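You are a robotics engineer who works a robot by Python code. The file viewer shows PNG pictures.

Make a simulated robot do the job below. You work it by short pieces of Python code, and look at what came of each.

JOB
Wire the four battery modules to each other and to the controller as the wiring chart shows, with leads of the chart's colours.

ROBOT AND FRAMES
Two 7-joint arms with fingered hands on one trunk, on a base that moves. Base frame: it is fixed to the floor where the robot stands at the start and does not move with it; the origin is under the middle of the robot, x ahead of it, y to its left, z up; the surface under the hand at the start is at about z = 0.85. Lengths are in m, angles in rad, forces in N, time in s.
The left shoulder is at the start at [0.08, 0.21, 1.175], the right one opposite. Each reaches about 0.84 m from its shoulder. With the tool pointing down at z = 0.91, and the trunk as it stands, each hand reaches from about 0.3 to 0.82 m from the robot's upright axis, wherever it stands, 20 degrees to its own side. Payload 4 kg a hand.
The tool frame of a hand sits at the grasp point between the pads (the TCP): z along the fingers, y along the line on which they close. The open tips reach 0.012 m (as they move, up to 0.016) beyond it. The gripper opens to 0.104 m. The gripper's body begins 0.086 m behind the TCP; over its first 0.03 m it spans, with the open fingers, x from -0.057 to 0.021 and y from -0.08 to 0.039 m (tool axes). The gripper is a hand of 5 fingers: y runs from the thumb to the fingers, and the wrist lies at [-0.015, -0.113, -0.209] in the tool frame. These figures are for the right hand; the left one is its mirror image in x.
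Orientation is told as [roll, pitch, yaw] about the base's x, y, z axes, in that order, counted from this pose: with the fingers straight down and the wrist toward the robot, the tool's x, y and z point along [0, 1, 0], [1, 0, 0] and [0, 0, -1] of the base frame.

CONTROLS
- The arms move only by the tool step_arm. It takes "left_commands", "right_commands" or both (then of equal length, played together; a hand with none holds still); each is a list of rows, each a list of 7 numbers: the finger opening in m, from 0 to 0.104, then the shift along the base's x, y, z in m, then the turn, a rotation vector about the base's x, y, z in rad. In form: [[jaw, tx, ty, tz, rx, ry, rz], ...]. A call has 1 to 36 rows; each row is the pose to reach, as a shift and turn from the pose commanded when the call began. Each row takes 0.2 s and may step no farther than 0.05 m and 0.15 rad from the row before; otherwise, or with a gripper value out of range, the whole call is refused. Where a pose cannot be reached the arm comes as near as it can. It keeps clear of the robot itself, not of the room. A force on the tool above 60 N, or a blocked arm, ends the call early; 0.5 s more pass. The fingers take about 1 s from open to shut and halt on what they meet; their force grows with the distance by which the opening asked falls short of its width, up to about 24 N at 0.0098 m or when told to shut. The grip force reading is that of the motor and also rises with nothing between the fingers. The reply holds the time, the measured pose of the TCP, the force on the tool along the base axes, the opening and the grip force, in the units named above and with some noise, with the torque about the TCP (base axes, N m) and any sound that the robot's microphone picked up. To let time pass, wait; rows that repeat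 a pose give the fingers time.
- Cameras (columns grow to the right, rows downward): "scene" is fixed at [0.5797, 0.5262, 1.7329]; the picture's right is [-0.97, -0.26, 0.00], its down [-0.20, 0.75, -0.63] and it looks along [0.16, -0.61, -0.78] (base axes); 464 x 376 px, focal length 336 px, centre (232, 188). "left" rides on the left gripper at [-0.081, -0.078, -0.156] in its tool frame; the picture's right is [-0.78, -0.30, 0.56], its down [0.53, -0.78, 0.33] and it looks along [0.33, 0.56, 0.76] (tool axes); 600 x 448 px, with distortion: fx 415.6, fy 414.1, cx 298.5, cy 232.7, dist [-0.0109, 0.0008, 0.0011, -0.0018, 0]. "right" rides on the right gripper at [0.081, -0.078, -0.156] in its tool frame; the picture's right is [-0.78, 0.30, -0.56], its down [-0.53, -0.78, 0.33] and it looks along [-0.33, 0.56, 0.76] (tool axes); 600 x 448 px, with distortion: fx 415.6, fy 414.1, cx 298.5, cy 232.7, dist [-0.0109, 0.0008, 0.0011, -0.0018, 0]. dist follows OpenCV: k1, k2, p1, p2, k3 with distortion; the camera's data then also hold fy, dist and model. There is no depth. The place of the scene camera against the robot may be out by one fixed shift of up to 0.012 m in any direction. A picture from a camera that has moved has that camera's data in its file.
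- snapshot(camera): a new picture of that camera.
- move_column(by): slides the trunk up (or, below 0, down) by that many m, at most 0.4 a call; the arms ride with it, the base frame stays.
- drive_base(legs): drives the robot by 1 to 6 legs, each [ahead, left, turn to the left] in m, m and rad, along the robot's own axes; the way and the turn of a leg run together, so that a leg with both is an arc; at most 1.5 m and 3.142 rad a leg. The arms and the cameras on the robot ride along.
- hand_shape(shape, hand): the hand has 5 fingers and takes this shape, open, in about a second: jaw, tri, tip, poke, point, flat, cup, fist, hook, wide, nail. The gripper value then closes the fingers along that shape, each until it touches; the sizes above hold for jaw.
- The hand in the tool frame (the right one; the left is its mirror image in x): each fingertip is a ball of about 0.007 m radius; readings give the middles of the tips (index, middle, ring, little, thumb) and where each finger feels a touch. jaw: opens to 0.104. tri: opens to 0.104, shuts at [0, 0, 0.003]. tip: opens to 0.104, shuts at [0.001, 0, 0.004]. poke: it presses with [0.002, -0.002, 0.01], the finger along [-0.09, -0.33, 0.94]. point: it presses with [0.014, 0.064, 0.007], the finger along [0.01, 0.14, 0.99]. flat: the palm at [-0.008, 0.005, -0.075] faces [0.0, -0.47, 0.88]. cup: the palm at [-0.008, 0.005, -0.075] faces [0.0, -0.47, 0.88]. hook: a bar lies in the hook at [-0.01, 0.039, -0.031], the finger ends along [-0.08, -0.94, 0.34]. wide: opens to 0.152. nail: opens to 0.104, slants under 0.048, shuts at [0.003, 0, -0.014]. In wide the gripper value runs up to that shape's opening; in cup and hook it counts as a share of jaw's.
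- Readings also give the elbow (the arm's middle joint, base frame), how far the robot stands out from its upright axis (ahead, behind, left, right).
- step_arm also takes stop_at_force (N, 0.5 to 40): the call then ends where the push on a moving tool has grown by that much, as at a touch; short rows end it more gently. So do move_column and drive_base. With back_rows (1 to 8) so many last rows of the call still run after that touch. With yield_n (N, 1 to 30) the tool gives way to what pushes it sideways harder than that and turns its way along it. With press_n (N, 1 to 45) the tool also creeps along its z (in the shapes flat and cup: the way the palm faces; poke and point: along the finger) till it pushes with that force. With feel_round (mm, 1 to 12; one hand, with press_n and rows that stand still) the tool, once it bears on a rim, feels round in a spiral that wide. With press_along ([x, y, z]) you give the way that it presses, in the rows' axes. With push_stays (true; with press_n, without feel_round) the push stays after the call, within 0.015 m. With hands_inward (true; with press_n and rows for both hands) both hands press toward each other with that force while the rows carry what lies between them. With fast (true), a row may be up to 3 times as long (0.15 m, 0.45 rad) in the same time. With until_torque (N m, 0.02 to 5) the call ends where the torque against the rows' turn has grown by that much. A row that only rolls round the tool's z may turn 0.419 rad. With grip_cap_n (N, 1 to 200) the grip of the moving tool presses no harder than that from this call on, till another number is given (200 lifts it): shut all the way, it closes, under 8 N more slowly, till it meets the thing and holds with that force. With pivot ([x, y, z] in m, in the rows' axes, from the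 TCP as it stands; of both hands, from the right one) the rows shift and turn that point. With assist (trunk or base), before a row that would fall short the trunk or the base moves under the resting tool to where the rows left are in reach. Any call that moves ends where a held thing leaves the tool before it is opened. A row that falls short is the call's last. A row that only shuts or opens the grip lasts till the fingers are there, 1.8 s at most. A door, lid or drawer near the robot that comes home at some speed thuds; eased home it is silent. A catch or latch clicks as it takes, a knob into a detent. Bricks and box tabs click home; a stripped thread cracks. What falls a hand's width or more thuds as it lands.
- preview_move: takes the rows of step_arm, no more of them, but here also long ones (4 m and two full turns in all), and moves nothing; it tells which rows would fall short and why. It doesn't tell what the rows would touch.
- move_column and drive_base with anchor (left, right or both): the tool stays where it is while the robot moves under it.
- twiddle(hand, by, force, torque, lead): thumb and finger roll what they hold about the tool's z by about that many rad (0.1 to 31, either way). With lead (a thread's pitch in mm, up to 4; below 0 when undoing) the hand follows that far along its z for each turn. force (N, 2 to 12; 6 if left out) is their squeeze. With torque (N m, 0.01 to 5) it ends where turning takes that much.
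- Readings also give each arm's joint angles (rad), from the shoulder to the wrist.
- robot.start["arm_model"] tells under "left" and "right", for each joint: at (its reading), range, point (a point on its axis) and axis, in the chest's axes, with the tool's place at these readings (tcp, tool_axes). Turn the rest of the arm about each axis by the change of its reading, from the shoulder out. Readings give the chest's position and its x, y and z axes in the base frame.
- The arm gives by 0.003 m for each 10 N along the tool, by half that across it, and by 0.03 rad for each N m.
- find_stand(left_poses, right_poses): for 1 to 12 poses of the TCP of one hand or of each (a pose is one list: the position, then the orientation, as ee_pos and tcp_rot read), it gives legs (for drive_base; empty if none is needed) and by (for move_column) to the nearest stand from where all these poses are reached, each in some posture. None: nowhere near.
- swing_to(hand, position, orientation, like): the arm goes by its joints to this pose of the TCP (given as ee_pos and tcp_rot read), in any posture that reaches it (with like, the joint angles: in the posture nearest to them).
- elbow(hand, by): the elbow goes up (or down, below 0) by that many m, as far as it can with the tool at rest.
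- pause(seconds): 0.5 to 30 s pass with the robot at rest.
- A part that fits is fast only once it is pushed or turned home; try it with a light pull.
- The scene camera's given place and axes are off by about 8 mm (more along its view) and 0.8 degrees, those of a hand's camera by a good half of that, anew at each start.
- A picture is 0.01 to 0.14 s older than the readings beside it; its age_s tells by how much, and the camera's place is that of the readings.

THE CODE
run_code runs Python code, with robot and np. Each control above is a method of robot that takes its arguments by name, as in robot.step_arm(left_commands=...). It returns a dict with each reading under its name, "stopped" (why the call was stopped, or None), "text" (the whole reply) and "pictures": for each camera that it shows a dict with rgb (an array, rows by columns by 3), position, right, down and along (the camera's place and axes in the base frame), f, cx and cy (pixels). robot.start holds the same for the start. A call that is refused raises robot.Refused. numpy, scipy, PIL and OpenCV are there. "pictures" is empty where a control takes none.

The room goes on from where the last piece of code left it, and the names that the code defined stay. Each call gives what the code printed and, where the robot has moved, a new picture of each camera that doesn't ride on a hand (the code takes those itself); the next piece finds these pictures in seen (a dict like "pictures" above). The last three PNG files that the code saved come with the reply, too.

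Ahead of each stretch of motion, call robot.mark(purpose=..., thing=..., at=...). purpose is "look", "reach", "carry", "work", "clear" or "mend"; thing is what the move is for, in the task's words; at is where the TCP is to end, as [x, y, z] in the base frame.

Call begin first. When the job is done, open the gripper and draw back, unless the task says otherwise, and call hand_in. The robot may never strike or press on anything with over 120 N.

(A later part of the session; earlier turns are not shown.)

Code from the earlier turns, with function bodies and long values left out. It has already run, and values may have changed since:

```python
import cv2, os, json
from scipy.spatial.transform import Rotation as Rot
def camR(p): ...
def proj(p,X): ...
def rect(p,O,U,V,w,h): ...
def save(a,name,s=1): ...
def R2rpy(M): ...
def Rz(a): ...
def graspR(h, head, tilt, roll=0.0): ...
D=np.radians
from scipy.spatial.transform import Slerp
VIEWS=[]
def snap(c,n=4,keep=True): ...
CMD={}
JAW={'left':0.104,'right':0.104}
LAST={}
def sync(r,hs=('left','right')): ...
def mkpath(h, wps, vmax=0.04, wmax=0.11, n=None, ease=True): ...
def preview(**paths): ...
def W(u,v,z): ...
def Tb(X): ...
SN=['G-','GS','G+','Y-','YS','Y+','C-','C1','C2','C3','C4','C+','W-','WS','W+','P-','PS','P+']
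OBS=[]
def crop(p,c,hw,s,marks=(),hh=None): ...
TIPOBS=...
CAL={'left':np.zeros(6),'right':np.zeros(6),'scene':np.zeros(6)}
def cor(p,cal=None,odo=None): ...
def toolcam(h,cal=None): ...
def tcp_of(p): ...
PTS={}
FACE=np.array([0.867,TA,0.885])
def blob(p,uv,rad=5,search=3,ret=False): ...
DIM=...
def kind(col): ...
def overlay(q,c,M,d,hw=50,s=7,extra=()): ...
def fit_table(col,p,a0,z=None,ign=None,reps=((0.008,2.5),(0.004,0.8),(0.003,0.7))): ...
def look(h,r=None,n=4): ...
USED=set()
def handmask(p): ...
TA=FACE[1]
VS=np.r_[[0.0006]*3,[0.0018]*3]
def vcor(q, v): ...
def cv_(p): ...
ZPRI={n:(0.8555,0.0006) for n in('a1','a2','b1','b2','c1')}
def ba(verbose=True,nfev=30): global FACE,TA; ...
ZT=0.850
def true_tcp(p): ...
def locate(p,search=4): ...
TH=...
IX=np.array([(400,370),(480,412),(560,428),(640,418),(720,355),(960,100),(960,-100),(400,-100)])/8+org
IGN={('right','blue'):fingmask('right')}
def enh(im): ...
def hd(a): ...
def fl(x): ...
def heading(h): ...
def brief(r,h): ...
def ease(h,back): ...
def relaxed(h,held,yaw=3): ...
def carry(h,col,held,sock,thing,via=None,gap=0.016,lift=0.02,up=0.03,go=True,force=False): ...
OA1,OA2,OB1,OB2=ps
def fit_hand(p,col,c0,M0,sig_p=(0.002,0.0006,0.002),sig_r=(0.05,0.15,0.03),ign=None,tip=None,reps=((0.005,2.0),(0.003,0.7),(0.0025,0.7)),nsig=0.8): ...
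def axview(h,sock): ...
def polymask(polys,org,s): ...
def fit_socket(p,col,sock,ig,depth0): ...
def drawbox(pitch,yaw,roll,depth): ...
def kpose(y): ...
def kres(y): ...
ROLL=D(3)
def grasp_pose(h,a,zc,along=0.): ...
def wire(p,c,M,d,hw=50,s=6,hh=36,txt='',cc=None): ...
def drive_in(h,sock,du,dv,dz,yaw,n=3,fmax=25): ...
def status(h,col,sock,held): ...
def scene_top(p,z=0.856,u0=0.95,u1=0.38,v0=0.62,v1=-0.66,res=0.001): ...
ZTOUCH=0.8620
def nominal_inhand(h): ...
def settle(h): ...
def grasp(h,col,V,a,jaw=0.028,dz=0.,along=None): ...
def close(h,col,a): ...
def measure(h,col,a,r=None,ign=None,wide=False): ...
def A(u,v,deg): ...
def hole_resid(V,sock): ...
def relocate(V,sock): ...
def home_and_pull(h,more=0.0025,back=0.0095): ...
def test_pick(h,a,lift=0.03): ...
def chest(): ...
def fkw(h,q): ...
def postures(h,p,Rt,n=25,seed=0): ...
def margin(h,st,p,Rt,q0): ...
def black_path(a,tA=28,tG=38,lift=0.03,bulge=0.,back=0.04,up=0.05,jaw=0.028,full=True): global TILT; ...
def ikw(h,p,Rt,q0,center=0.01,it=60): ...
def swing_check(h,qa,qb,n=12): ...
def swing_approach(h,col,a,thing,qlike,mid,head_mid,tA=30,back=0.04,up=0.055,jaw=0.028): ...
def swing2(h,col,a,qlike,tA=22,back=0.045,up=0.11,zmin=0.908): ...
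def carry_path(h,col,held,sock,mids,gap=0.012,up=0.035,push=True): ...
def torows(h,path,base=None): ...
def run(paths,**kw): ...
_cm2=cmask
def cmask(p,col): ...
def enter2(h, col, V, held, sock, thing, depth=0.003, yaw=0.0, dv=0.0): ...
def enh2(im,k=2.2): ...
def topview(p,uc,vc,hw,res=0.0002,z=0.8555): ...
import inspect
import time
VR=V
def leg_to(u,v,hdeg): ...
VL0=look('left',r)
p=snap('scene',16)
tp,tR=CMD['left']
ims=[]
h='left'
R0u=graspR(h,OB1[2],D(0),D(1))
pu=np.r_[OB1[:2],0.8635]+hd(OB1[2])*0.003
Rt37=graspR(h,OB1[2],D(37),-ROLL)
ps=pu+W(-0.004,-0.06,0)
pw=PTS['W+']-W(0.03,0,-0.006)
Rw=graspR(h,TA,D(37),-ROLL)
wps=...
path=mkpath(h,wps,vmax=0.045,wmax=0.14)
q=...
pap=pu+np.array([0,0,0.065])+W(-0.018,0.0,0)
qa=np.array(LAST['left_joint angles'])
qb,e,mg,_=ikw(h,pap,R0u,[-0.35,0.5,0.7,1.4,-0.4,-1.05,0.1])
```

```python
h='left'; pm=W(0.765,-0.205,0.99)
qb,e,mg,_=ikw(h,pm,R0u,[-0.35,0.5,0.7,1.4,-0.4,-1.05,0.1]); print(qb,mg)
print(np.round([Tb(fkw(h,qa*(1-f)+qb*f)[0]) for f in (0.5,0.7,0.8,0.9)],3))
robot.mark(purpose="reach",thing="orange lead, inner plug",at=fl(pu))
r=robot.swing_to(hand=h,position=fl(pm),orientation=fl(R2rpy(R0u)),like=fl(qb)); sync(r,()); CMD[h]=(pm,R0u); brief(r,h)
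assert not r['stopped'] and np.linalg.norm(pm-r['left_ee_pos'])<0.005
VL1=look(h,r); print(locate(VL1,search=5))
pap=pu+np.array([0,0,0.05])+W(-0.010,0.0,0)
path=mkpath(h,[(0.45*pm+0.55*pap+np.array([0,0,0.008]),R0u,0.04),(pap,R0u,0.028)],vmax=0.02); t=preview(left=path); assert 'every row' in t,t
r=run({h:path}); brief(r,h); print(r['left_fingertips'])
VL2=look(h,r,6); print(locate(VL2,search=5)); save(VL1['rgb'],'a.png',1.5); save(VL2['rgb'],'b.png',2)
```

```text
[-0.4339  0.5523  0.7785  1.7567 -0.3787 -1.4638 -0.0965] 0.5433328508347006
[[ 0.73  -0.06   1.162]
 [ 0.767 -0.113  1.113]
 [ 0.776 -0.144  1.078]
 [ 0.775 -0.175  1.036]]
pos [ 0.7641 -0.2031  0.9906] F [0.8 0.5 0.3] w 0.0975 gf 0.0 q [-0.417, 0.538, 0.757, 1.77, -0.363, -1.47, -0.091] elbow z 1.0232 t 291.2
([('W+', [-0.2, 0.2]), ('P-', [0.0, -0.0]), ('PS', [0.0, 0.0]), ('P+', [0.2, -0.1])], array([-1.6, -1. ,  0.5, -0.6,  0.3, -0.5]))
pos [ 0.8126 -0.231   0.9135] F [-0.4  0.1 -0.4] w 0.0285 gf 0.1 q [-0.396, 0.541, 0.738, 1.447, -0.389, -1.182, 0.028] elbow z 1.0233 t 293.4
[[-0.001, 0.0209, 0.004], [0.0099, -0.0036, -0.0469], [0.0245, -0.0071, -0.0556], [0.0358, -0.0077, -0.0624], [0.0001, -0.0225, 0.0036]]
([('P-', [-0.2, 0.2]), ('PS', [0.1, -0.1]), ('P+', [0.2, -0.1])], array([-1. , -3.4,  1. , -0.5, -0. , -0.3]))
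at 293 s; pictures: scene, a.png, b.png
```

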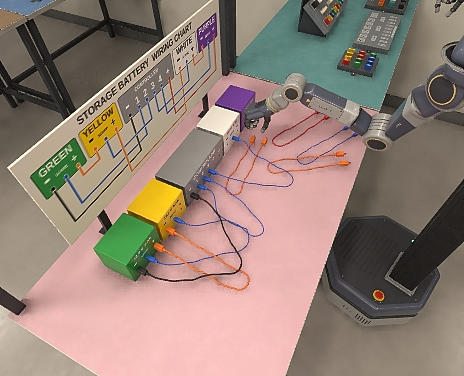

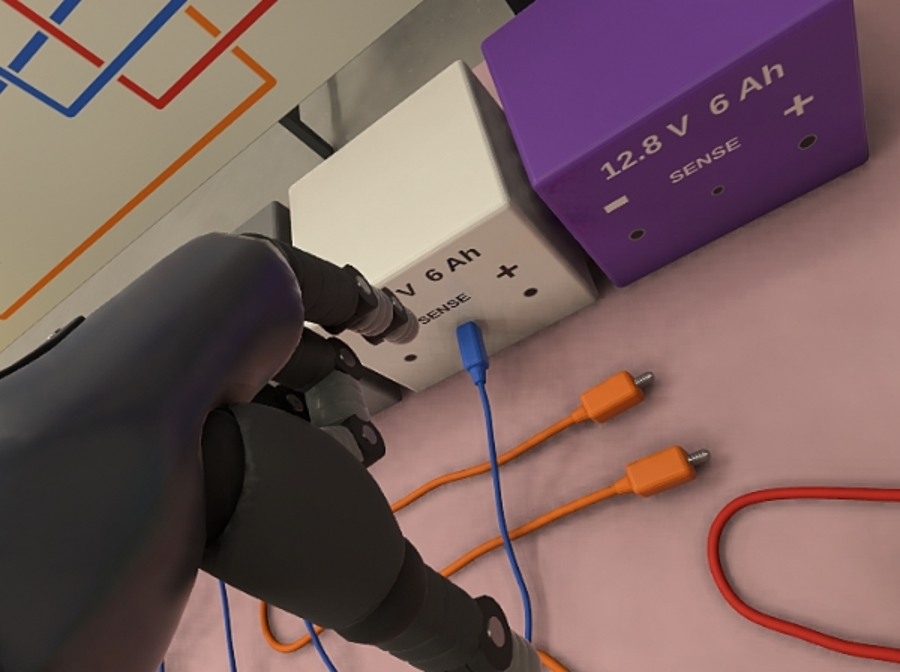

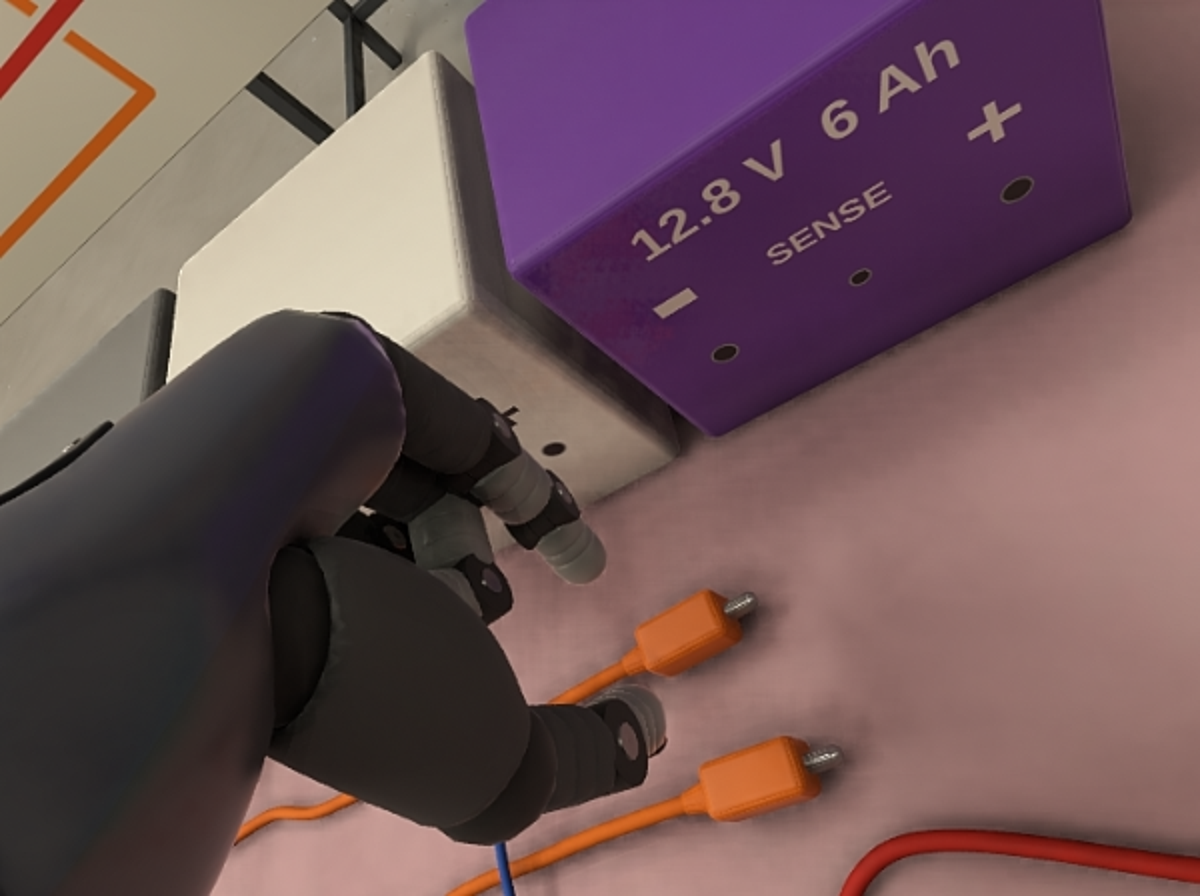

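```python
CAL0={k:v.copy() for k,v in CAL.items()}; PTS0={k:v.copy() for k,v in PTS.items()}; TA0=TA; FACE0=FACE.copy()
# W+ in the last view, W- in the one before
for vw,n in ((VL2,'W+'),(VL1,'W-')):
    c,res_,pk,ar=hole_resid(vw,n); print(n,res_,pk,ar); OBS.append((vw,n,c,0.35))
for nm,a in (('ob1',OB1),('ob2',OB2)):
    for vw in (VR,VL0,VL1,VL2):
        a2,e=fit_table('orange',vw,a); print(nm,vw['cam'],np.round(Tb(np.r_[a2[:2],0])[:2],4),np.degrees(a2[2]-TA).round(1),round(e,3))
        OBS.append((vw,nm,proj(cv_(vw),np.r_[a2[:2],0.857]),0.5))
    PTS[nm]=np.r_[a[:2],0.857]; ZPRI[nm]=(0.857,0.0003)
S=6
imr=crop(VR,(320,310),90,S//2*2//2*1 if False else 4)
fl_=dict(VL2); fl_['rgb']=np.ascontiguousarray(VL2['rgb'][:,::-1])
g=lambda im:(255*(im/255.)**0.6).astype(np.uint8)
save(np.hstack([g(crop(VR,(320,310),90,4)),g(crop(fl_,(335,295),90,4))]),'a.png')
print(VR['tips'],VL2['tips'])
```

```text
W+ [ 0.9 -0.5] 0.76 53
W- [ 0.4 -0.2] 0.72 25
ob1 right [ 0.8226 -0.2299] -82.8 0.077
ob1 left [ 0.8227 -0.2301] -83.9 0.109
ob1 left [ 0.8227 -0.23  ] -84.0 0.097
ob1 left [ 0.823  -0.2302] -84.1 0.124
ob2 right [ 0.7788 -0.2392] -88.1 0.082
ob2 left [ 0.7789 -0.2394] -89.3 0.109
ob2 left [ 0.7791 -0.2391] -89.2 0.092
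ob2 left [ 0.7796 -0.2392] -89.2 0.12
[[-0.0001  0.0203  0.0037]
 [-0.0091 -0.0045 -0.0465]
 [-0.0252 -0.0063 -0.0547]
 [-0.0359 -0.009  -0.061 ]
 [-0.0011 -0.0224  0.0034]] [[-0.001   0.0209  0.004 ]
 [ 0.0099 -0.0036 -0.0469]
 [ 0.0245 -0.0071 -0.0556]
 [ 0.0358 -0.0077 -0.0624]
 [ 0.0001 -0.0225  0.0036]]
at 293 s; pictures: a.png
```

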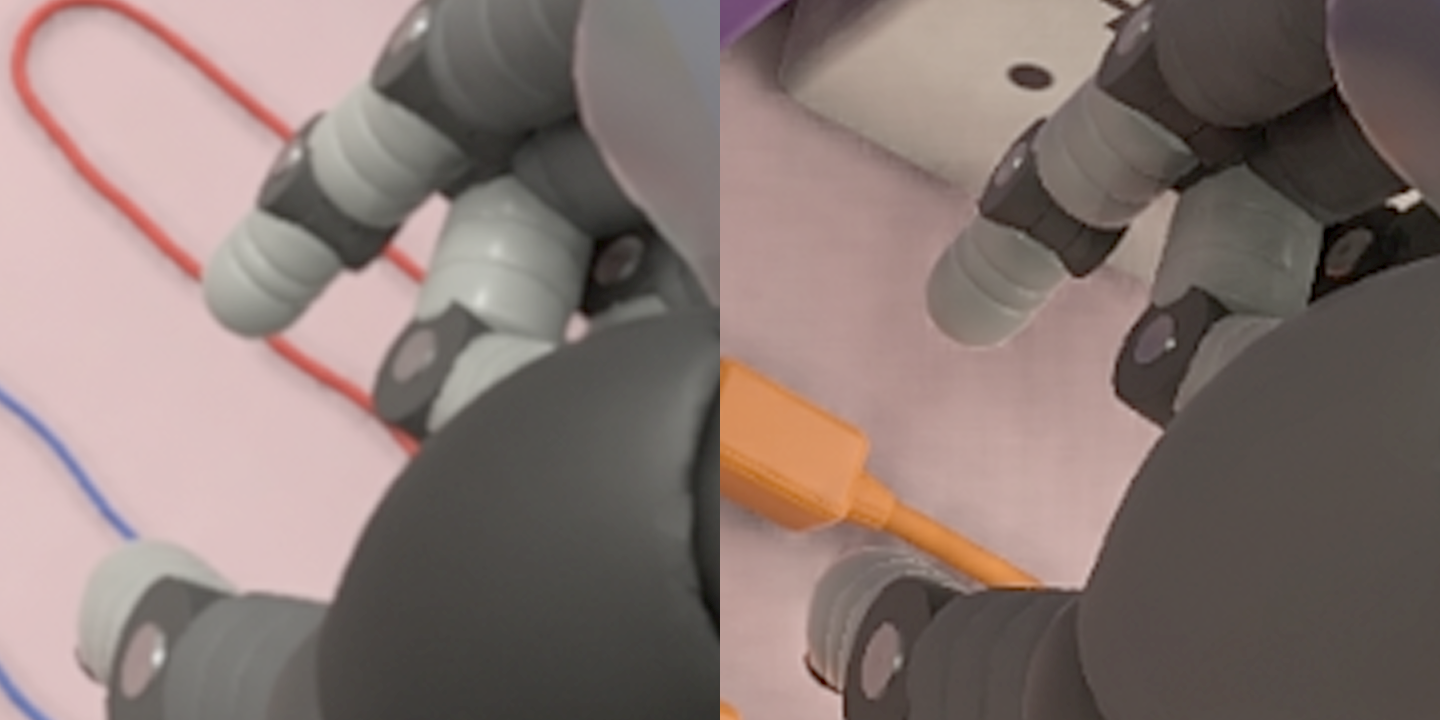

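```python
qr=toolcam('right'); ql=toolcam('left')
def ray(q,uv):
    x=cv2.undistortPoints(np.array([[uv]],float),np.array([[q['f'],0,q['cx']],[0,q['fy'],q['cy']],[0,0,1]]),np.array(q['dist'],float))[0,0]
    return camR(q).T@np.r_[x,1]
FE=[((255,288),(257,296),0.0003),((286,166),(293,166),0.009),((410,40),(414,30),0.012),((414,355),(434,340),-0.002),((142,660),(162,659),0.010)]
NEW=[]
for a,b,x in FE:
    uv=np.array([230,220])+np.array(a)/4; d=ray(qr,uv); X=qr['position']+d*(x-qr['position'][0])/d[0]
    ul=np.array([599-(245+b[0]/4),205+b[1]/4]); Xl=X*[-1,1,1]
    print(np.round(X,4),np.round(proj(ql,Xl)-ul,1)); NEW.append(('left',Xl.tolist(),tuple(ul),1.5))
TIPOBS+=NEW
t0=time.time(); ba(verbose=False,nfev=12); print(time.time()-t0)
print(CAL, np.degrees(TA-TA0), FACE-FACE0)
ql=toolcam('left')
for o in TIPOBS: print(o[0],np.round(proj(toolcam(o[0]),np.array(o[1]))-o[2],1),end=' ')
print()
for vw in (VR,VL0,VL1,VL2): print(np.round(vw['v']/VS,1),[(o[1],np.round(proj(cv_(vw),PTS[o[1]])-o[2],1).tolist()) for o in OBS if o[0] is vw])
print({k:np.round(Tb(PTS[k]),4).tolist() for k in ('Y+','C4','C+','W-','W+','P-','PS','P+','ob1','ob2')})
```

```text
[0.0003 0.0198 0.0036] [-1.3 -2. ]
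[ 0.009   0.0276 -0.0107] [-0.1 -0.5]
[ 0.012   0.034  -0.0349] [-1.3  0.7]
[-0.002   0.0037 -0.0311] [1.  0.3]
[ 0.01   -0.0326 -0.0201] [-2.4 -5.3]
2.7107856273651123
{'left': array([ 0.0023, -0.0005, -0.0034, -0.004 , -0.0002,  0.0054]), 'right': array([ 0.0042, -0.0063, -0.0003, -0.0089, -0.005 ,  0.0084]), 'scene': array([-0.0087, -0.006 ,  0.005 ,  0.0109,  0.0066,  0.0015])} 0.05269853240467981 [-0.0004  0.0009  0.0002]
right [-1.8  0.1] right [-1.1  3.2] right [-0.7 -0.6] left [0.7 3.1] left [-1.1  0. ] left [-1.2 -1.5] left [-0.   0.3] left [-1.   1.9] left [1.4 1.1] left [-2.4 -5. ] 
[ 0.7 -0.8  0.3 -0.9 -0.7 -0.6] [('C4', [0.0, 0.0]), ('C+', [0.1, 0.1]), ('W-', [0.1, 0.0]), ('W+', [0.2, 0.1]), ('P-', [0.1, -0.1]), ('PS', [-0.0, -0.0]), ('P+', [-0.1, -0.2]), ('ob1', [-0.0, -0.0]), ('ob2', [-0.1, -0.2])]
[ 0.4  0.6 -0.3  0.8 -0.3  0.5] [('C4', [-0.0, 0.1]), ('C+', [0.1, -0.0]), ('W-', [0.1, -0.1]), ('W+', [0.2, -0.1]), ('P-', [-0.0, 0.1]), ('PS', [-0.0, -0.1]), ('ob1', [-0.2, 0.1]), ('ob2', [-0.5, 0.1])]
[-0.8 -0.4 -0.5  0.   0.4 -0.2] [('W+', [0.1, -0.0]), ('P-', [0.0, -0.0]), ('PS', [-0.1, 0.1]), ('P+', [0.1, -0.0]), ('W-', [-0.1, 0.1]), ('ob1', [0.0, -0.0]), ('ob2', [0.0, -0.1])]
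[-0.8 -2.1  0.2 -0.2 -0.1  0. ] [('P-', [-0.0, 0.0]), ('PS', [0.1, -0.1]), ('P+', [0.0, 0.0]), ('W+', [-0.2, -0.1]), ('ob1', [0.2, 0.0]), ('ob2', [0.3, 0.1])]
{'Y+': [0.8803, 0.1724, 0.8895], 'C4': [0.8803, -0.0365, 0.8896], 'C+': [0.8803, -0.0775, 0.8896], 'W-': [0.8802, -0.1374, 0.8896], 'W+': [0.8803, -0.2174, 0.8896], 'P-': [0.8803, -0.2772, 0.8896], 'PS': [0.8803, -0.3171, 0.8895], 'P+': [0.8803, -0.357, 0.8895], 'ob1': [0.8224, -0.2306, 0.8571], 'ob2': [0.7789, -0.2398, 0.8571]}
at 293 s; pictures: none, as the robot has not moved
```

```python
h='left'; aP,e=fit_table('orange',VL2,OB1); aP[2]=TA+D(-83.5); print(Tb(np.r_[aP[:2],0]))
R0u=graspR(h,aP[2],D(-3),D(0)); pu=np.r_[aP[:2],0.8638]+hd(aP[2])*0.003+R0u[:,1]*0.0006
off=np.clip(CMD[h][0]-true_tcp(VL2)[0],-0.0015,0.0015)*0.5; off[2]=0; print(off)
path=mkpath(h,[(pu+off+np.array([0,0,0.022]),R0u,0.028),(pu+off,R0u,0.028)],vmax=0.015,ease=False); t=preview(left=path); assert 'every row' in t,t
r=run({h:path},stop_at_force=5); brief(r,h)
if not r['stopped']:
    r=robot.step_arm(left_commands=[[0,0,0,0,0,0,0]]); JAW[h]=0; sync(r,()); brief(r,h); print(r['left_fingertips'])
G=look(h,r,4); print(locate(G)); save(G['rgb'],'a.png',2); print(Tb(true_tcp(G)[0]))
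```

```text
[ 0.8225 -0.2305  0.    ]
[ 0.     -0.0005  0.    ]
pos [ 0.8241 -0.2339  0.8634] F [ 0.4  0.3 -1. ] w 0.0266 gf 0.0 q [-0.365, 0.543, 0.719, 1.265, -0.447, -1.047, 0.073] elbow z 1.0216 t 295.9
pos [ 0.8239 -0.2335  0.8637] F [-0.6  0.1 -0.2] w 0.0085 gf 23.6 q [-0.365, 0.541, 0.719, 1.267, -0.447, -1.047, 0.073] elbow z 1.0216 t 297.4
   left_touch: [[-0.0019, 0.0067, 0.0036], -, -, -, [-0.0001, -0.008, 0.0026]]
[[-0.0008, 0.0094, 0.0041], [0.0073, -0.0032, -0.0534], [0.0252, -0.0076, -0.0592], [0.0358, -0.0067, -0.0659], [-0.0004, -0.0128, 0.0015]]
([('P-', [-0.0, 0.0]), ('PS', [0.1, -0.0])], array([-0.1, -1.1,  0. ,  0.1, -0. , -0.1]))
[ 0.8229 -0.2339  0.8624]
at 297 s; pictures: scene, a.png
```

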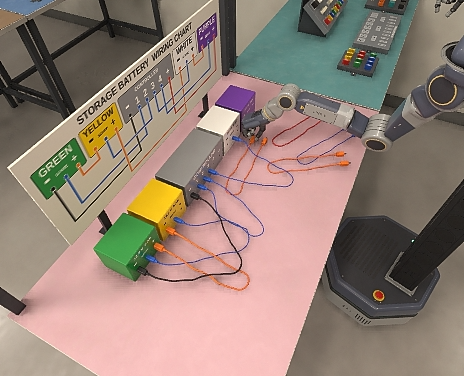

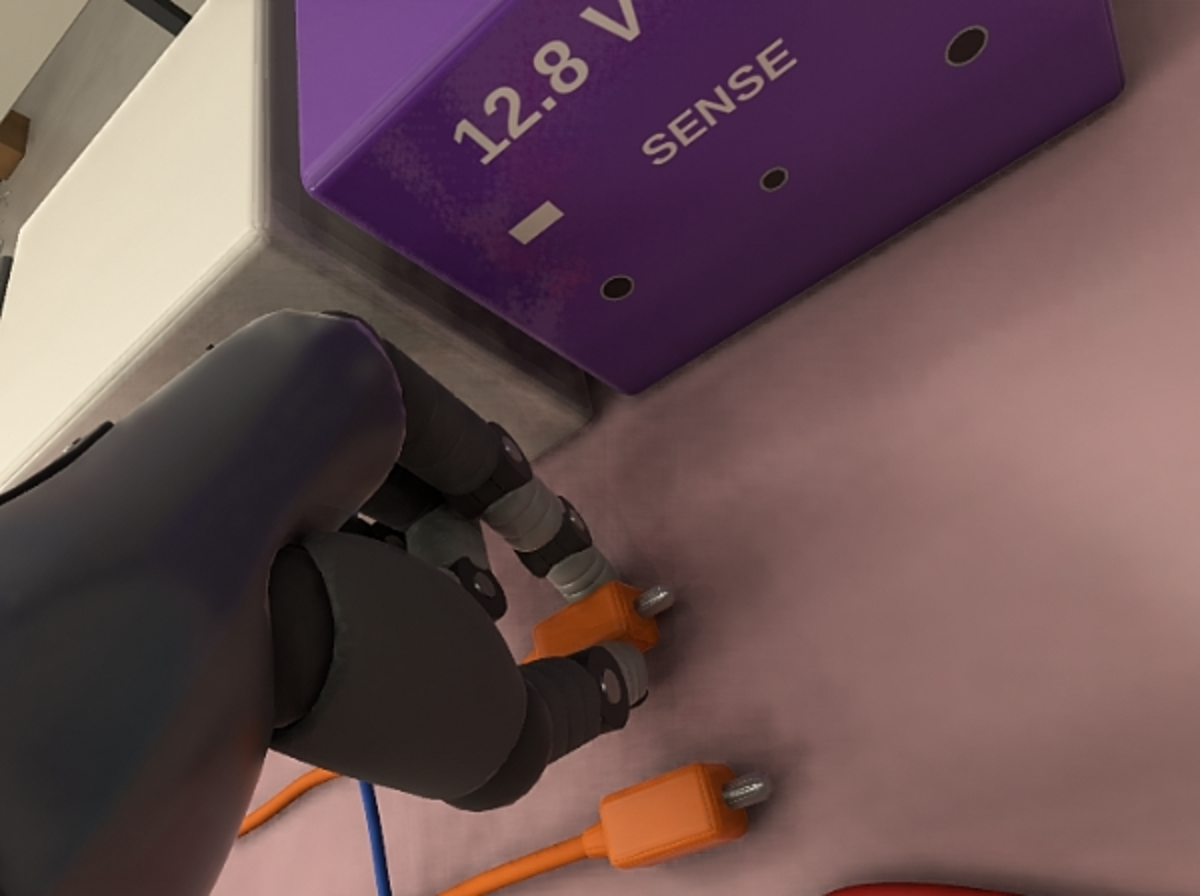

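```python
h='left'; TILT=D(36); p0,Ra=CMD[h]; dl=W(-0.005,-0.067,0); Rd=Rz(D(-1.5))
robot.mark(purpose="carry",thing="orange plug, clear of the white SENSE plug",at=fl(p0+dl))
path=mkpath(h,[(p0+dl*0.2+[0,0,0.004],Ra,0),(p0+dl*0.85+[0,0,0.004],Rd@Ra,0),(p0+dl,Rd@Ra,0)],vmax=0.018)
r=run({h:path}); brief(r,h)
aN=np.r_[aP[:2]+dl[:2],aP[2]+D(-1.5)]
pg,Rg=grasp_pose(h,aN,0.86,-0.004); pg[2]=0.8645
p1,R1=CMD[h]
robot.mark(purpose="reach",thing="orange plug, plugging grip",at=fl(pg))
path=[(p1,R1,0.027)]+[(p1+(pg-p1)*f+np.array([0,0,0.003*np.sin(np.pi*f)]),(Slerp([0,1],Rot.from_matrix([R1,Rg]))(f)).as_matrix(),0.027) for f in (0.1,0.28,0.47,0.66,0.84,0.96,1)]
t=preview(left=path); assert 'every row' in t,t
r=run({h:path}); brief(r,h); print(r['left_fingertips'])
V,aP=measure(h,'orange',aN,r)
```

```text
pos [ 0.8179 -0.3018  0.8632] F [-0.6 -0.2  0.7] w 0.0085 gf 24.4 q [-0.473, 0.567, 0.668, 1.218, -0.536, -1.054, 0.237] elbow z 1.0239 t 299.1
   left_touch: [[-0.0016, 0.0058, 0.0036], -, -, -, [0.0001, -0.0096, 0.0036]]
pos [ 0.817  -0.2901  0.8645] F [ 0.9 -0.4 -0.2] w 0.0278 gf 0.0 q [-0.293, 0.499, 0.909, 1.234, 0.314, -1.072, -0.145] elbow z 1.0168 t 301.9
[[-0.0004, 0.0217, 0.0036], [0.0091, -0.0034, -0.0463], [0.025, -0.0071, -0.056], [0.0368, -0.0075, -0.0618], [0.0002, -0.0222, 0.0026]]
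holes 3 [-0.3 -0.8 -0.4 -0.2  0.1  0.2]
plug [ 0.8171 -0.298 ] -87.99146177103154 moved [-0.5 -0.5 -3. ] err 0.129
at 302 s; pictures: scene, a.png
```

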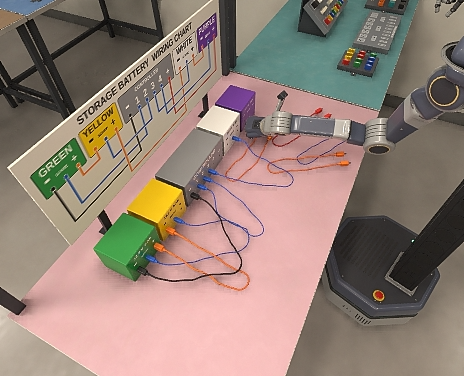

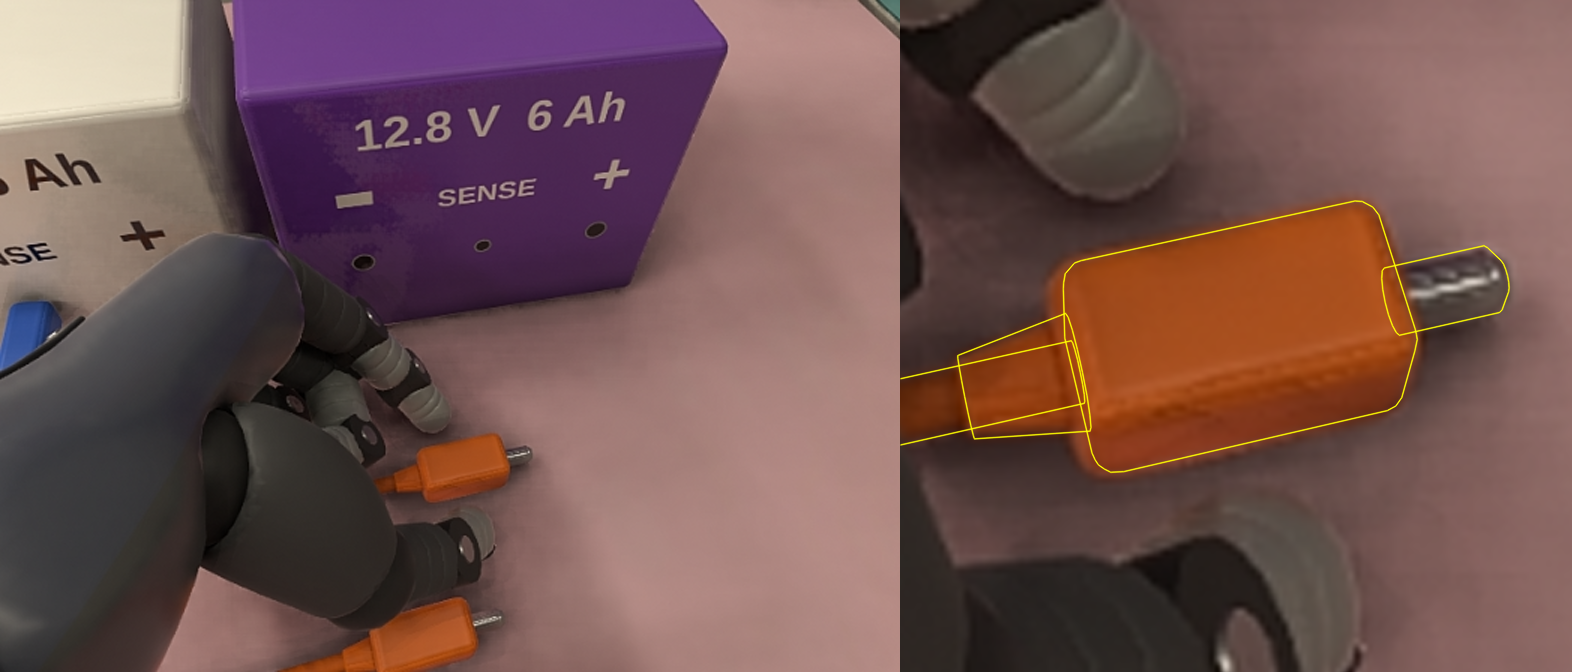

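```python
def leftmask(m,d=(17,-14)):
    m2=cv2.warpAffine(m.astype(np.uint8),np.array([[1,0,d[0]],[0,1,d[1]]],float),(600,448)); return m2[:,::-1]>0
for k in ('blue','pow'): IGN[('left',k)]=leftmask(IGN[('right',k)])
pg,Rg=grasp_pose(h,aP,0.86,-0.004); pg[2]=ZTOUCH
off=CMD[h][0]-true_tcp(V)[0]; print(off); off=np.clip(off,-0.0015,0.0015)*0.5+Rg[:,1]*0.0003; off[2]=0
p0,Ra=CMD[h]
r=run({h:[(0.4*p0+0.6*(pg+off),Rg,0.027),(pg+off,Rg,0.027)]}); brief(r,h)
G,held,im1=close(h,'orange',aP); save(im1,'b.png'); print(LAST['left_fingertips'])
```

```text
[ 0.0012 -0.0003  0.0012]
pos [ 0.8184 -0.2907  0.8645] F [0.2 1.1 2.6] w 0.0281 gf 0.0 q [-0.25, 0.524, 0.892, 1.194, 0.33, -1.101, -0.213] elbow z 1.0208 t 302.5
   left_touch: [[0.0052, 0.0217, 0.0107], -, -, -, -]
pos [ 0.8177 -0.2914  0.8616] F [-0.1 -0.5  1.6] w 0.0074 gf 10.9 q [-0.251, 0.524, 0.894, 1.19, 0.328, -1.1, -0.213] elbow z 1.0202 t 304.0
   left_touch: [[0.0002, 0.0054, 0.0045], -, -, -, [0.0001, -0.0089, 0.0025]]
holes 3 tcp [ 0.8184 -0.2925  0.8595]
  grow 1.31 in hand [-0.0024 -0.0015  0.0063] [ 0.1 -0.3  0.1] [ 0.6  0.1 -1.5]
tips in plug frame [-0.0028  0.0106  0.0006] [-0.0044 -0.0121  0.0019]
[[-0.0011, 0.0091, 0.0038], [0.0095, -0.0035, -0.0524], [0.0234, -0.0068, -0.0597], [0.0358, -0.0076, -0.0657], [0.0007, -0.0136, 0.0026]]
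at 304 s; pictures: scene, b.png
```

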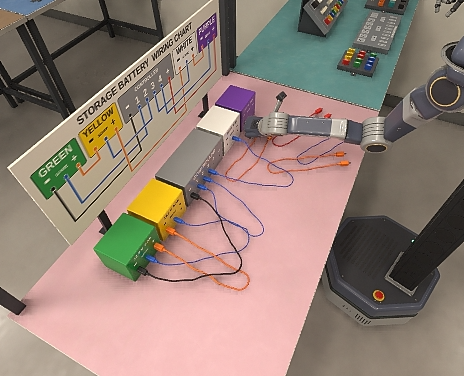

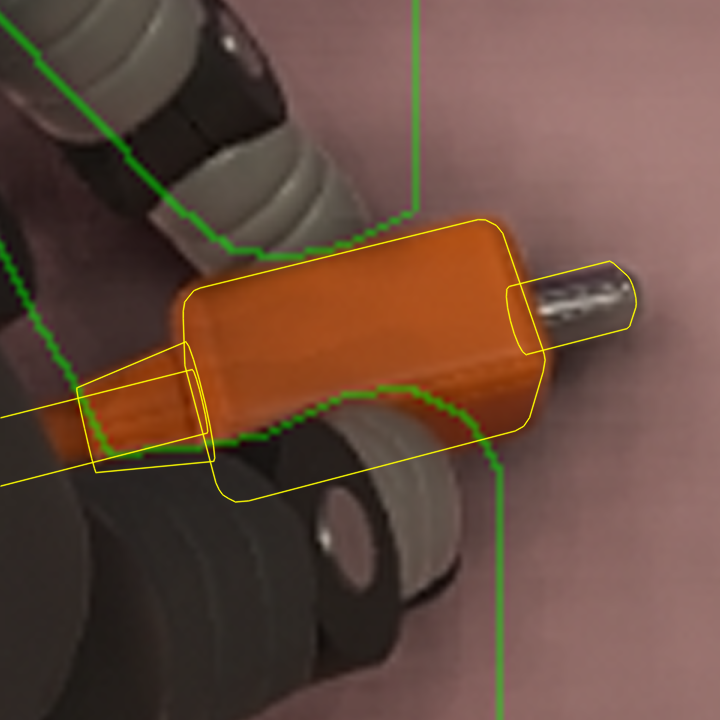

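```python
VLs=[v for v in VIEWS if v['cam']=='left' and any(o[0] is v for o in OBS)]
def showviews(vs):
    for vw in vs: print(np.round(vw['v']/VS,1),'tcp',np.round(Tb(true_tcp(vw)[0]),4),'read',np.round(Tb(vw['tp']),4),[(o[1],np.round(proj(cv_(vw),PTS[o[1]])-o[2],1).tolist()) for o in OBS if o[0] is vw])
showviews(VLs)
# the upright grasp view also shows P+ ; OB2 is seen in it
Gu=VLs[-3]
c,res_,pk,ar=hole_resid(Gu,'P+'); print(res_,pk,ar)
if np.abs(res_).max()<2 and not any(o[0] is Gu and o[1]=='P+' for o in OBS): OBS.append((Gu,'P+',c,0.35))
a2,e=fit_table('orange',Gu,OB2); print(Tb(np.r_[a2[:2],0]),e); OBS.append((Gu,'ob2',proj(cv_(Gu),np.r_[a2[:2],0.857]),0.6))
ba(verbose=False,nfev=12); print(CAL,np.degrees(TA-TA0),FACE-FACE0); showviews(VLs)
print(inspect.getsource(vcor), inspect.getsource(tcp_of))
```

```text
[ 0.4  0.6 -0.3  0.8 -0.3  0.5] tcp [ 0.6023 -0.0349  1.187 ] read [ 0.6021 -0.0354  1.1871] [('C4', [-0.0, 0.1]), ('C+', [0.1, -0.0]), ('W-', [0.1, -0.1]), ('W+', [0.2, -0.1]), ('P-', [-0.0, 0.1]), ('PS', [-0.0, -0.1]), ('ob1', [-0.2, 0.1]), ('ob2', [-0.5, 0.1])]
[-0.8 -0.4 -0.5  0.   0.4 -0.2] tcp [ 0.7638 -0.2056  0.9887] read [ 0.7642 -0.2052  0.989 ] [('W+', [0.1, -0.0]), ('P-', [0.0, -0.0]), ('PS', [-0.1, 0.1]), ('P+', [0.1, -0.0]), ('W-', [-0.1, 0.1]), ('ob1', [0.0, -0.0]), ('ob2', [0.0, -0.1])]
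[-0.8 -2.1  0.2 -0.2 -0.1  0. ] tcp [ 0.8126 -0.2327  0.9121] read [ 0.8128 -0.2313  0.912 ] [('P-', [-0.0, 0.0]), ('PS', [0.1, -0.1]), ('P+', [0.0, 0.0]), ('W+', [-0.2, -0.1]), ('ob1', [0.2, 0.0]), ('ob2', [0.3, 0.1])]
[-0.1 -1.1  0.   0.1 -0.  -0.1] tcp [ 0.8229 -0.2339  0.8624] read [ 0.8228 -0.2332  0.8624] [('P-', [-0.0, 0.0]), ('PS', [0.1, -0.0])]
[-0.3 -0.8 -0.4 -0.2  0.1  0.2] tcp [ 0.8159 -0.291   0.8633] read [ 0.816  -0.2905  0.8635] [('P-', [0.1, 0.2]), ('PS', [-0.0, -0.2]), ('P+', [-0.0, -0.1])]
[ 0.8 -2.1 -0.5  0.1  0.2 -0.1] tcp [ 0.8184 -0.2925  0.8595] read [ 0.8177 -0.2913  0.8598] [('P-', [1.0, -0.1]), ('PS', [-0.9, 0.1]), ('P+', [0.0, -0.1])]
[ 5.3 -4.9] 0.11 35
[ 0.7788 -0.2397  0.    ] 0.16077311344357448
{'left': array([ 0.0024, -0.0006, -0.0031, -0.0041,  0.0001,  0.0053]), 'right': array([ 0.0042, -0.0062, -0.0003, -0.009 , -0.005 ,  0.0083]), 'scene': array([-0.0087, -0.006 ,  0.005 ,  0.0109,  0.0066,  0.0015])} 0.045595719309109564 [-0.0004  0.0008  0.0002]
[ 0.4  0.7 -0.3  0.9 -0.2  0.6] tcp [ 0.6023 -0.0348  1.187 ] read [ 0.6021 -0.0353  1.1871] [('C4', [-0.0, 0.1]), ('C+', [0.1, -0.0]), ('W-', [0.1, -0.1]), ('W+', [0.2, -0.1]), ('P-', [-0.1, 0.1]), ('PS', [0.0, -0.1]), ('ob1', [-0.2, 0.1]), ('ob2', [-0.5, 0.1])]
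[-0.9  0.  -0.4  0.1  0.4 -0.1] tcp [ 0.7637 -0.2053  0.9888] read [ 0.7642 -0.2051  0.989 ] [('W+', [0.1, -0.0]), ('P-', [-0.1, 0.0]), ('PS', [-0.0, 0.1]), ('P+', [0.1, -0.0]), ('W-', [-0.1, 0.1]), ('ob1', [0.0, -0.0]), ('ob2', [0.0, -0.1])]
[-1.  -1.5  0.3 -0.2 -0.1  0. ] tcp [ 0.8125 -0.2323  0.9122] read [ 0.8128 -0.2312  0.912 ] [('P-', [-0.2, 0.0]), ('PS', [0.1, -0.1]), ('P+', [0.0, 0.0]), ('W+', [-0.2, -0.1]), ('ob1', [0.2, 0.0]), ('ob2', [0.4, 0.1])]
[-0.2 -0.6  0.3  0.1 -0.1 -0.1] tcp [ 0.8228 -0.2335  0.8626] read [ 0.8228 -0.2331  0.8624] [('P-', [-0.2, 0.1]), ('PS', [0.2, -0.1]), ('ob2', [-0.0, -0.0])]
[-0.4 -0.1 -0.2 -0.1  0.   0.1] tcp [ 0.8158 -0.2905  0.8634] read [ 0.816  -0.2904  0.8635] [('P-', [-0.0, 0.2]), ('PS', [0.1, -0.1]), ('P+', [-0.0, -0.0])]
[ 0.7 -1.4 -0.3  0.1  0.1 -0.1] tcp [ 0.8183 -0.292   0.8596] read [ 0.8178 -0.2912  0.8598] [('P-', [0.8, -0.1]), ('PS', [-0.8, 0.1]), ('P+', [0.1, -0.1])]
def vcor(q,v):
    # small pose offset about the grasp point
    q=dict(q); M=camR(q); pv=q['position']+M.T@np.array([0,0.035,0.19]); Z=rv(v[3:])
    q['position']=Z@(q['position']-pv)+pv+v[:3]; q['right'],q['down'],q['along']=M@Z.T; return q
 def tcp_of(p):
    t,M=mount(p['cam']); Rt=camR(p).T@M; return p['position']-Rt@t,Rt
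at 304 s; pictures: none, as the robot has not moved
```

```python
OBS[:]=[o for o in OBS if o[0] is not G]
G=look(h,None,14); print(locate(G)); showviews([G]); print(G['sd'],G['F'],Tb(CMD[h][0]))
def inhand(h,col,G,a):
    d=DIM[kind(col)]; tp,tR=true_tcp(G)
    c0=tR.T@(np.r_[a[:2],ZT+d['H']/2]-tp); M0=tR.T@Rz(a[2])
    c,M,x,q=fit_hand(G,col,c0,M0,sig_p=(0.003,0.003,0.0002),sig_r=(0.02,0.01,0.15),ign=IGN.get((h,kind(col)))); print('in hand',c,np.round(x[:3]*1000,1),np.round(np.degrees(x[3:]),1))
    t=G['tips']; print('tips in plug frame',M.T@(t[0]-c),M.T@(t[4]-c))
    return (c,M),overlay(q,c,M,d,60,6)
held,im1=inhand(h,'orange',G,aP); save(im1,'b.png'); save(G['rgb'],'a.png',1.5)
```

```text
([('P-', [0.7, -0.1]), ('PS', [-0.8, 0.1]), ('P+', [0.1, -0.0])], array([ 0.7, -1.5, -0.4,  0.1,  0.1, -0.1]))
[ 0.7 -1.5 -0.4  0.1  0.1 -0.1] tcp [ 0.8184 -0.292   0.8596] read [ 0.8178 -0.2912  0.8598] [('P-', [0.7, -0.1]), ('PS', [-0.8, 0.1]), ('P+', [0.1, -0.0])]
Traceback (most recent call last):
  File "code137", line 2, in <module>
    G=look(h,None,14); print(locate(G)); showviews([G]); print(G['sd'],G['F'],Tb(CMD[h][0]))
                                                               ~^^^^^^
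KeyError: 'sd'
at 304 s; pictures: none, as the robot has not moved
```

```python
G['tips']=np.array(LAST['left_fingertips'])
def inhand(h,col,G,a):
    d=DIM[kind(col)]; tp,tR=true_tcp(G)
    c0=tR.T@(np.r_[a[:2],ZT+d['H']/2]-tp); M0=tR.T@Rz(a[2])
    c,M,x,q=fit_hand(G,col,c0,M0,sig_p=(0.003,0.003,0.0002),sig_r=(0.02,0.01,0.15),ign=IGN.get((h,kind(col)))); print('in hand',c,np.round(x[:3]*1000,1),np.round(np.degrees(x[3:]),1))
    t=G['tips']; print('tips in plug frame',M.T@(t[0]-c),M.T@(t[4]-c))
    return (c,M),overlay(q,c,M,d,60,6)
held,im1=inhand(h,'orange',G,aP)
ims=[crop(G,proj(cv_(G),PTS[n]),14,12,marks=[proj(cv_(G),PTS[n])]+[o[2] for o in OBS if o[0] is G and o[1]==n]) for n in ('P-','PS','P+')]
save(enh(np.hstack(ims)),'b.png'); save(G['rgb'],'a.png',1.5)
```

```text
grow 1.15 in hand [-0.003  -0.0019  0.0054] [-0.4 -0.6  0. ] [ 0.5  0.1 -1.5]
tips in plug frame [-0.0027  0.0109 -0.0005] [-0.0043 -0.0118  0.0009]
at 304 s; pictures: b.png, a.png
```

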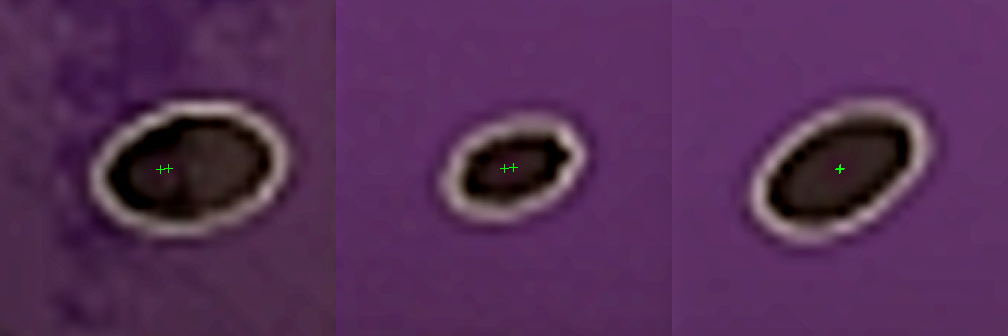

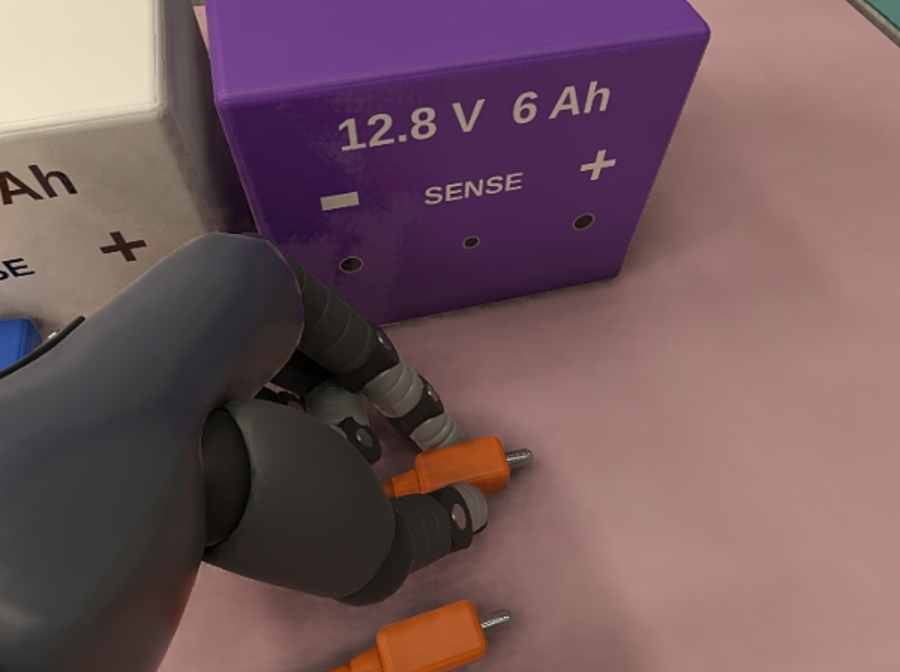

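```python
_blob=globals().get('_blob',blob)
def pblob(p,uv,search=3,rad=11):
    if 'ph' not in p:
        a=p['rgb'].astype(np.float32); f=np.clip((a[...,2]-a[...,1])/(a.sum(2)+30)*600,0,255).astype(np.uint8)
        bg=cv2.medianBlur(f,25).astype(float); p['ph']=np.clip((bg-f)/(bg+5),0,0.75)
    return _blob({'bh':p['ph']},uv,search=search,ret=True)
def holeblob(p,n,uv,search):
    return pblob(p,uv,search) if n[0]=='P' else _blob(p,uv,search=search,ret=True)
def autoholes(p,names=None,search=3,sig=0.35,add=True):
    q=cv_(p); out=[]
    for n in names or SN:
        if n not in PTS or n in USED: continue
        uv=proj(q,PTS[n]); b=holeblob(p,n,uv,search)
        if b is None: continue
        c,pk,ar=b; dist=np.linalg.norm(PTS[n]-q['position']); dia=(0.006 if n[1] in '+-' else 0.004)*415/dist
        cosg=abs((PTS[n]-q['position'])@W(1,0,0))/dist; ae=np.pi/4*dia*dia*cosg
        ok=pk>(0.2 if n[0]=='P' else 0.08) and 0.4*ae<ar<2.2*ae+14 and np.linalg.norm(c-uv)<search+2 and not handmask(p)[int(uv[1]),int(uv[0])]
        if ok:
            out.append((n,np.round(c-uv,1).tolist()))
            if add: OBS.append((p,n,c,sig))
    return out
def hole_resid(V,sock):
    q=cv_(V); uv=proj(q,PTS[sock]); p2={'rgb':np.repeat(V['rgb'][...,1:2],3,2)}
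    b=pblob(V,uv,4) if sock[0]=='P' else _blob(p2,uv,search=4,ret=True); return b[0],np.round(b[0]-uv,1),round(b[1],2),b[2]
VLs=[v for v in VIEWS if v['cam']=='left' and any(o[0] is v for o in OBS)]
for vw in VLs:
    old={o[1]:o[2] for o in OBS if o[0] is vw and o[1][0]=='P'}
    OBS[:]=[o for o in OBS if not(o[0] is vw and o[1][0]=='P')]
    autoholes(vw,['P-','PS','P+'],search=5)
    print([(o[1],np.round(o[2]-old.get(o[1],o[2]),1).tolist()) for o in OBS if o[0] is vw and o[1][0]=='P'])
ba(verbose=False,nfev=12); print(CAL,np.degrees(TA-TA0),FACE-FACE0); showviews(VLs)
print({k:np.round(Tb(PTS[k]),4).tolist() for k in ('Y+','C4','C+','W-','W+','P-','PS','P+','ob1','ob2')})
held,im1=inhand(h,'orange',G,aP); save(im1,'b.png')
```

```text
[('P-', [-0.1, 0.1])]
[('P-', [-0.1, -0.0])]
[('P-', [0.0, 0.0])]
[('P-', [-0.0, 0.1]), ('P+', [0.0, 0.0])]
[('P-', [0.3, 0.5]), ('P+', [0.1, 0.0])]
[('P-', [2.7, -0.1]), ('PS', [-0.1, 0.1]), ('P+', [0.0, 0.1])]
{'left': array([ 0.0024, -0.0007, -0.0033, -0.0038,  0.0001,  0.0052]), 'right': array([ 0.0042, -0.0063, -0.0003, -0.0089, -0.005 ,  0.0084]), 'scene': array([-0.0087, -0.006 ,  0.005 ,  0.0109,  0.0066,  0.0015])} 0.05222346826460742 [-0.0004  0.0009  0.0002]
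[ 0.4  0.7 -0.2  0.8 -0.3  0.5] tcp [ 0.6023 -0.0349  1.1871] read [ 0.6021 -0.0354  1.1871] [('C4', [-0.0, 0.1]), ('C+', [0.1, 0.0]), ('W-', [0.1, -0.0]), ('W+', [0.2, -0.1]), ('ob1', [-0.3, 0.1]), ('ob2', [-0.7, -0.0]), ('P-', [0.0, 0.0])]
[-0.6 -0.2 -0.7  0.1  0.4 -0.1] tcp [ 0.7639 -0.2054  0.9886] read [ 0.7642 -0.2052  0.989 ] [('W+', [0.1, 0.0]), ('W-', [-0.1, 0.1]), ('ob1', [0.0, -0.0]), ('ob2', [-0.1, -0.3]), ('P-', [0.1, 0.1])]
[-0.5 -1.6 -0.2 -0.2 -0.1  0.1] tcp [ 0.8127 -0.2323  0.9119] read [ 0.8128 -0.2313  0.912 ] [('W+', [-0.2, -0.1]), ('ob1', [0.2, 0.0]), ('ob2', [0.3, 0.0]), ('P-', [0.0, 0.1])]
[ 0.8 -0.1 -1.   0.4  0.2  0.3] tcp [ 0.8233 -0.2332  0.8618] read [ 0.8228 -0.2332  0.8624] [('ob2', [0.2, 0.3]), ('P-', [0.2, -0.5]), ('P+', [-0.2, 0.2])]
[-0.5 -0.2  0.1 -0.1 -0.  -0.1] tcp [ 0.8157 -0.2907  0.8636] read [ 0.816  -0.2905  0.8635] [('P-', [-0.1, 0.1]), ('P+', [0.1, -0.0])]
[-0.7 -0.2  1.5 -0.3 -0.2 -0.2] tcp [ 0.8174 -0.2915  0.8607] read [ 0.8177 -0.2913  0.8598] [('P-', [-0.4, 0.1]), ('PS', [0.1, 0.0]), ('P+', [0.4, -0.1])]
{'Y+': [0.8803, 0.1724, 0.8895], 'C4': [0.8803, -0.0365, 0.8896], 'C+': [0.8803, -0.0775, 0.8896], 'W-': [0.8802, -0.1374, 0.8896], 'W+': [0.8803, -0.2174, 0.8896], 'P-': [0.8802, -0.2771, 0.8896], 'PS': [0.8803, -0.317, 0.8895], 'P+': [0.8804, -0.3571, 0.8895], 'ob1': [0.8225, -0.2305, 0.8571], 'ob2': [0.7791, -0.2396, 0.8571]}
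  grow 1.32 in hand [-0.0025 -0.0014  0.0065] [-0.7 -1.2  0. ] [ 0.6  0.1 -1.5]
tips in plug frame [-0.0029  0.0105  0.0007] [-0.0045 -0.0122  0.002 ]
at 304 s; pictures: b.png
```

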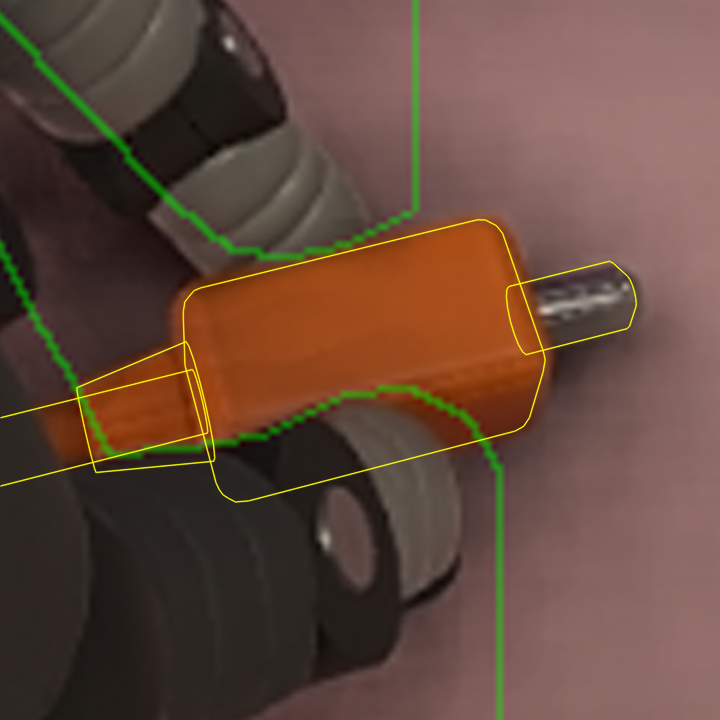

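```python
def autoholes(p,names=None,search=3,sig=0.35,add=True):
    q=cv_(p); out=[]
    for n in names or SN:
        if n not in PTS or n in USED: continue
        uv=proj(q,PTS[n]); b=holeblob(p,n,uv,search)
        if b is None: continue
        c,pk,ar=b; dist=np.linalg.norm(PTS[n]-q['position']); dia=((0.006 if n[1] in '+-' else 0.004)+(0.001 if n[0]=='P' else 0))*415/dist
        cosg=abs((PTS[n]-q['position'])@W(1,0,0))/dist; ae=np.pi/4*dia*dia*cosg
        ok=pk>(0.2 if n[0]=='P' else 0.08) and 0.35*ae<ar<2.2*ae+22 and np.linalg.norm(c-uv)<search+2 and not handmask(p)[int(uv[1]),int(uv[0])]
        if ok:
            out.append((n,np.round(c-uv,1).tolist()))
            if add: OBS.append((p,n,c,sig))
    return out
for vw in VLs: print(autoholes(vw,[n for n in ('P-','PS','P+') if not any(o[0] is vw and o[1]==n for o in OBS)] or ['x'],search=4))
ba(verbose=False,nfev=10); print(CAL['left']); held,im1=inhand(h,'orange',G,aP)
V,HELD,im2=carry(h,'orange',relaxed(h,held),'W+','orange lead to white +',gap=0.014,lift=0.004,up=0.028)
if V is not None: save(V['rgb'],'a.png',1.5); save(im2,'b.png')
```

```text
[('PS', [0.1, -0.0])]
[('PS', [-0.2, -0.0]), ('P+', [-0.3, 0.2])]
[('PS', [-0.4, 0.3]), ('P+', [-0.9, 0.7])]
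[('PS', [-1.0, 1.2])]
[('PS', [-0.1, 0.0])]
[]
[ 0.0025 -0.0008 -0.0035 -0.0035  0.0003  0.0052]
  grow 1.33 in hand [-0.0025 -0.0015  0.0064] [-0.8 -1.1  0. ] [ 0.6  0.1 -1.5]
tips in plug frame [-0.0029  0.0106  0.0005] [-0.0045 -0.0121  0.0019]
17 every row is in reach
pos [ 0.838  -0.2134  0.894 ] F [ 0.7 -0.8  0.3] w 0.0088 gf 10.8 q [-0.712, 0.763, 1.204, 1.161, -1.405, -1.023, 2.012] elbow z 1.0657 t 307.9
   left_touch: [[-0.0005, 0.0049, 0.0037], -, -, -, [0.0005, -0.0087, 0.0032]]
([('C4', [-0.1, -0.1]), ('C+', [-0.1, 0.0]), ('W-', [0.1, 0.2]), ('P-', [0.0, -0.1])], array([-0.9,  0.7, -0.6,  0. ,  0.1,  1.1]))
  grow 1.24 in hand [-0.0026 -0.0016  0.0063] [ 0.  -0.2  0. ] [-0.4 -0.   0.6]
tip (array([-14.4,  -0.3,  -1. ]), array([ 0.7, -0. ]))
at 308 s; pictures: scene, a.png, b.png
```

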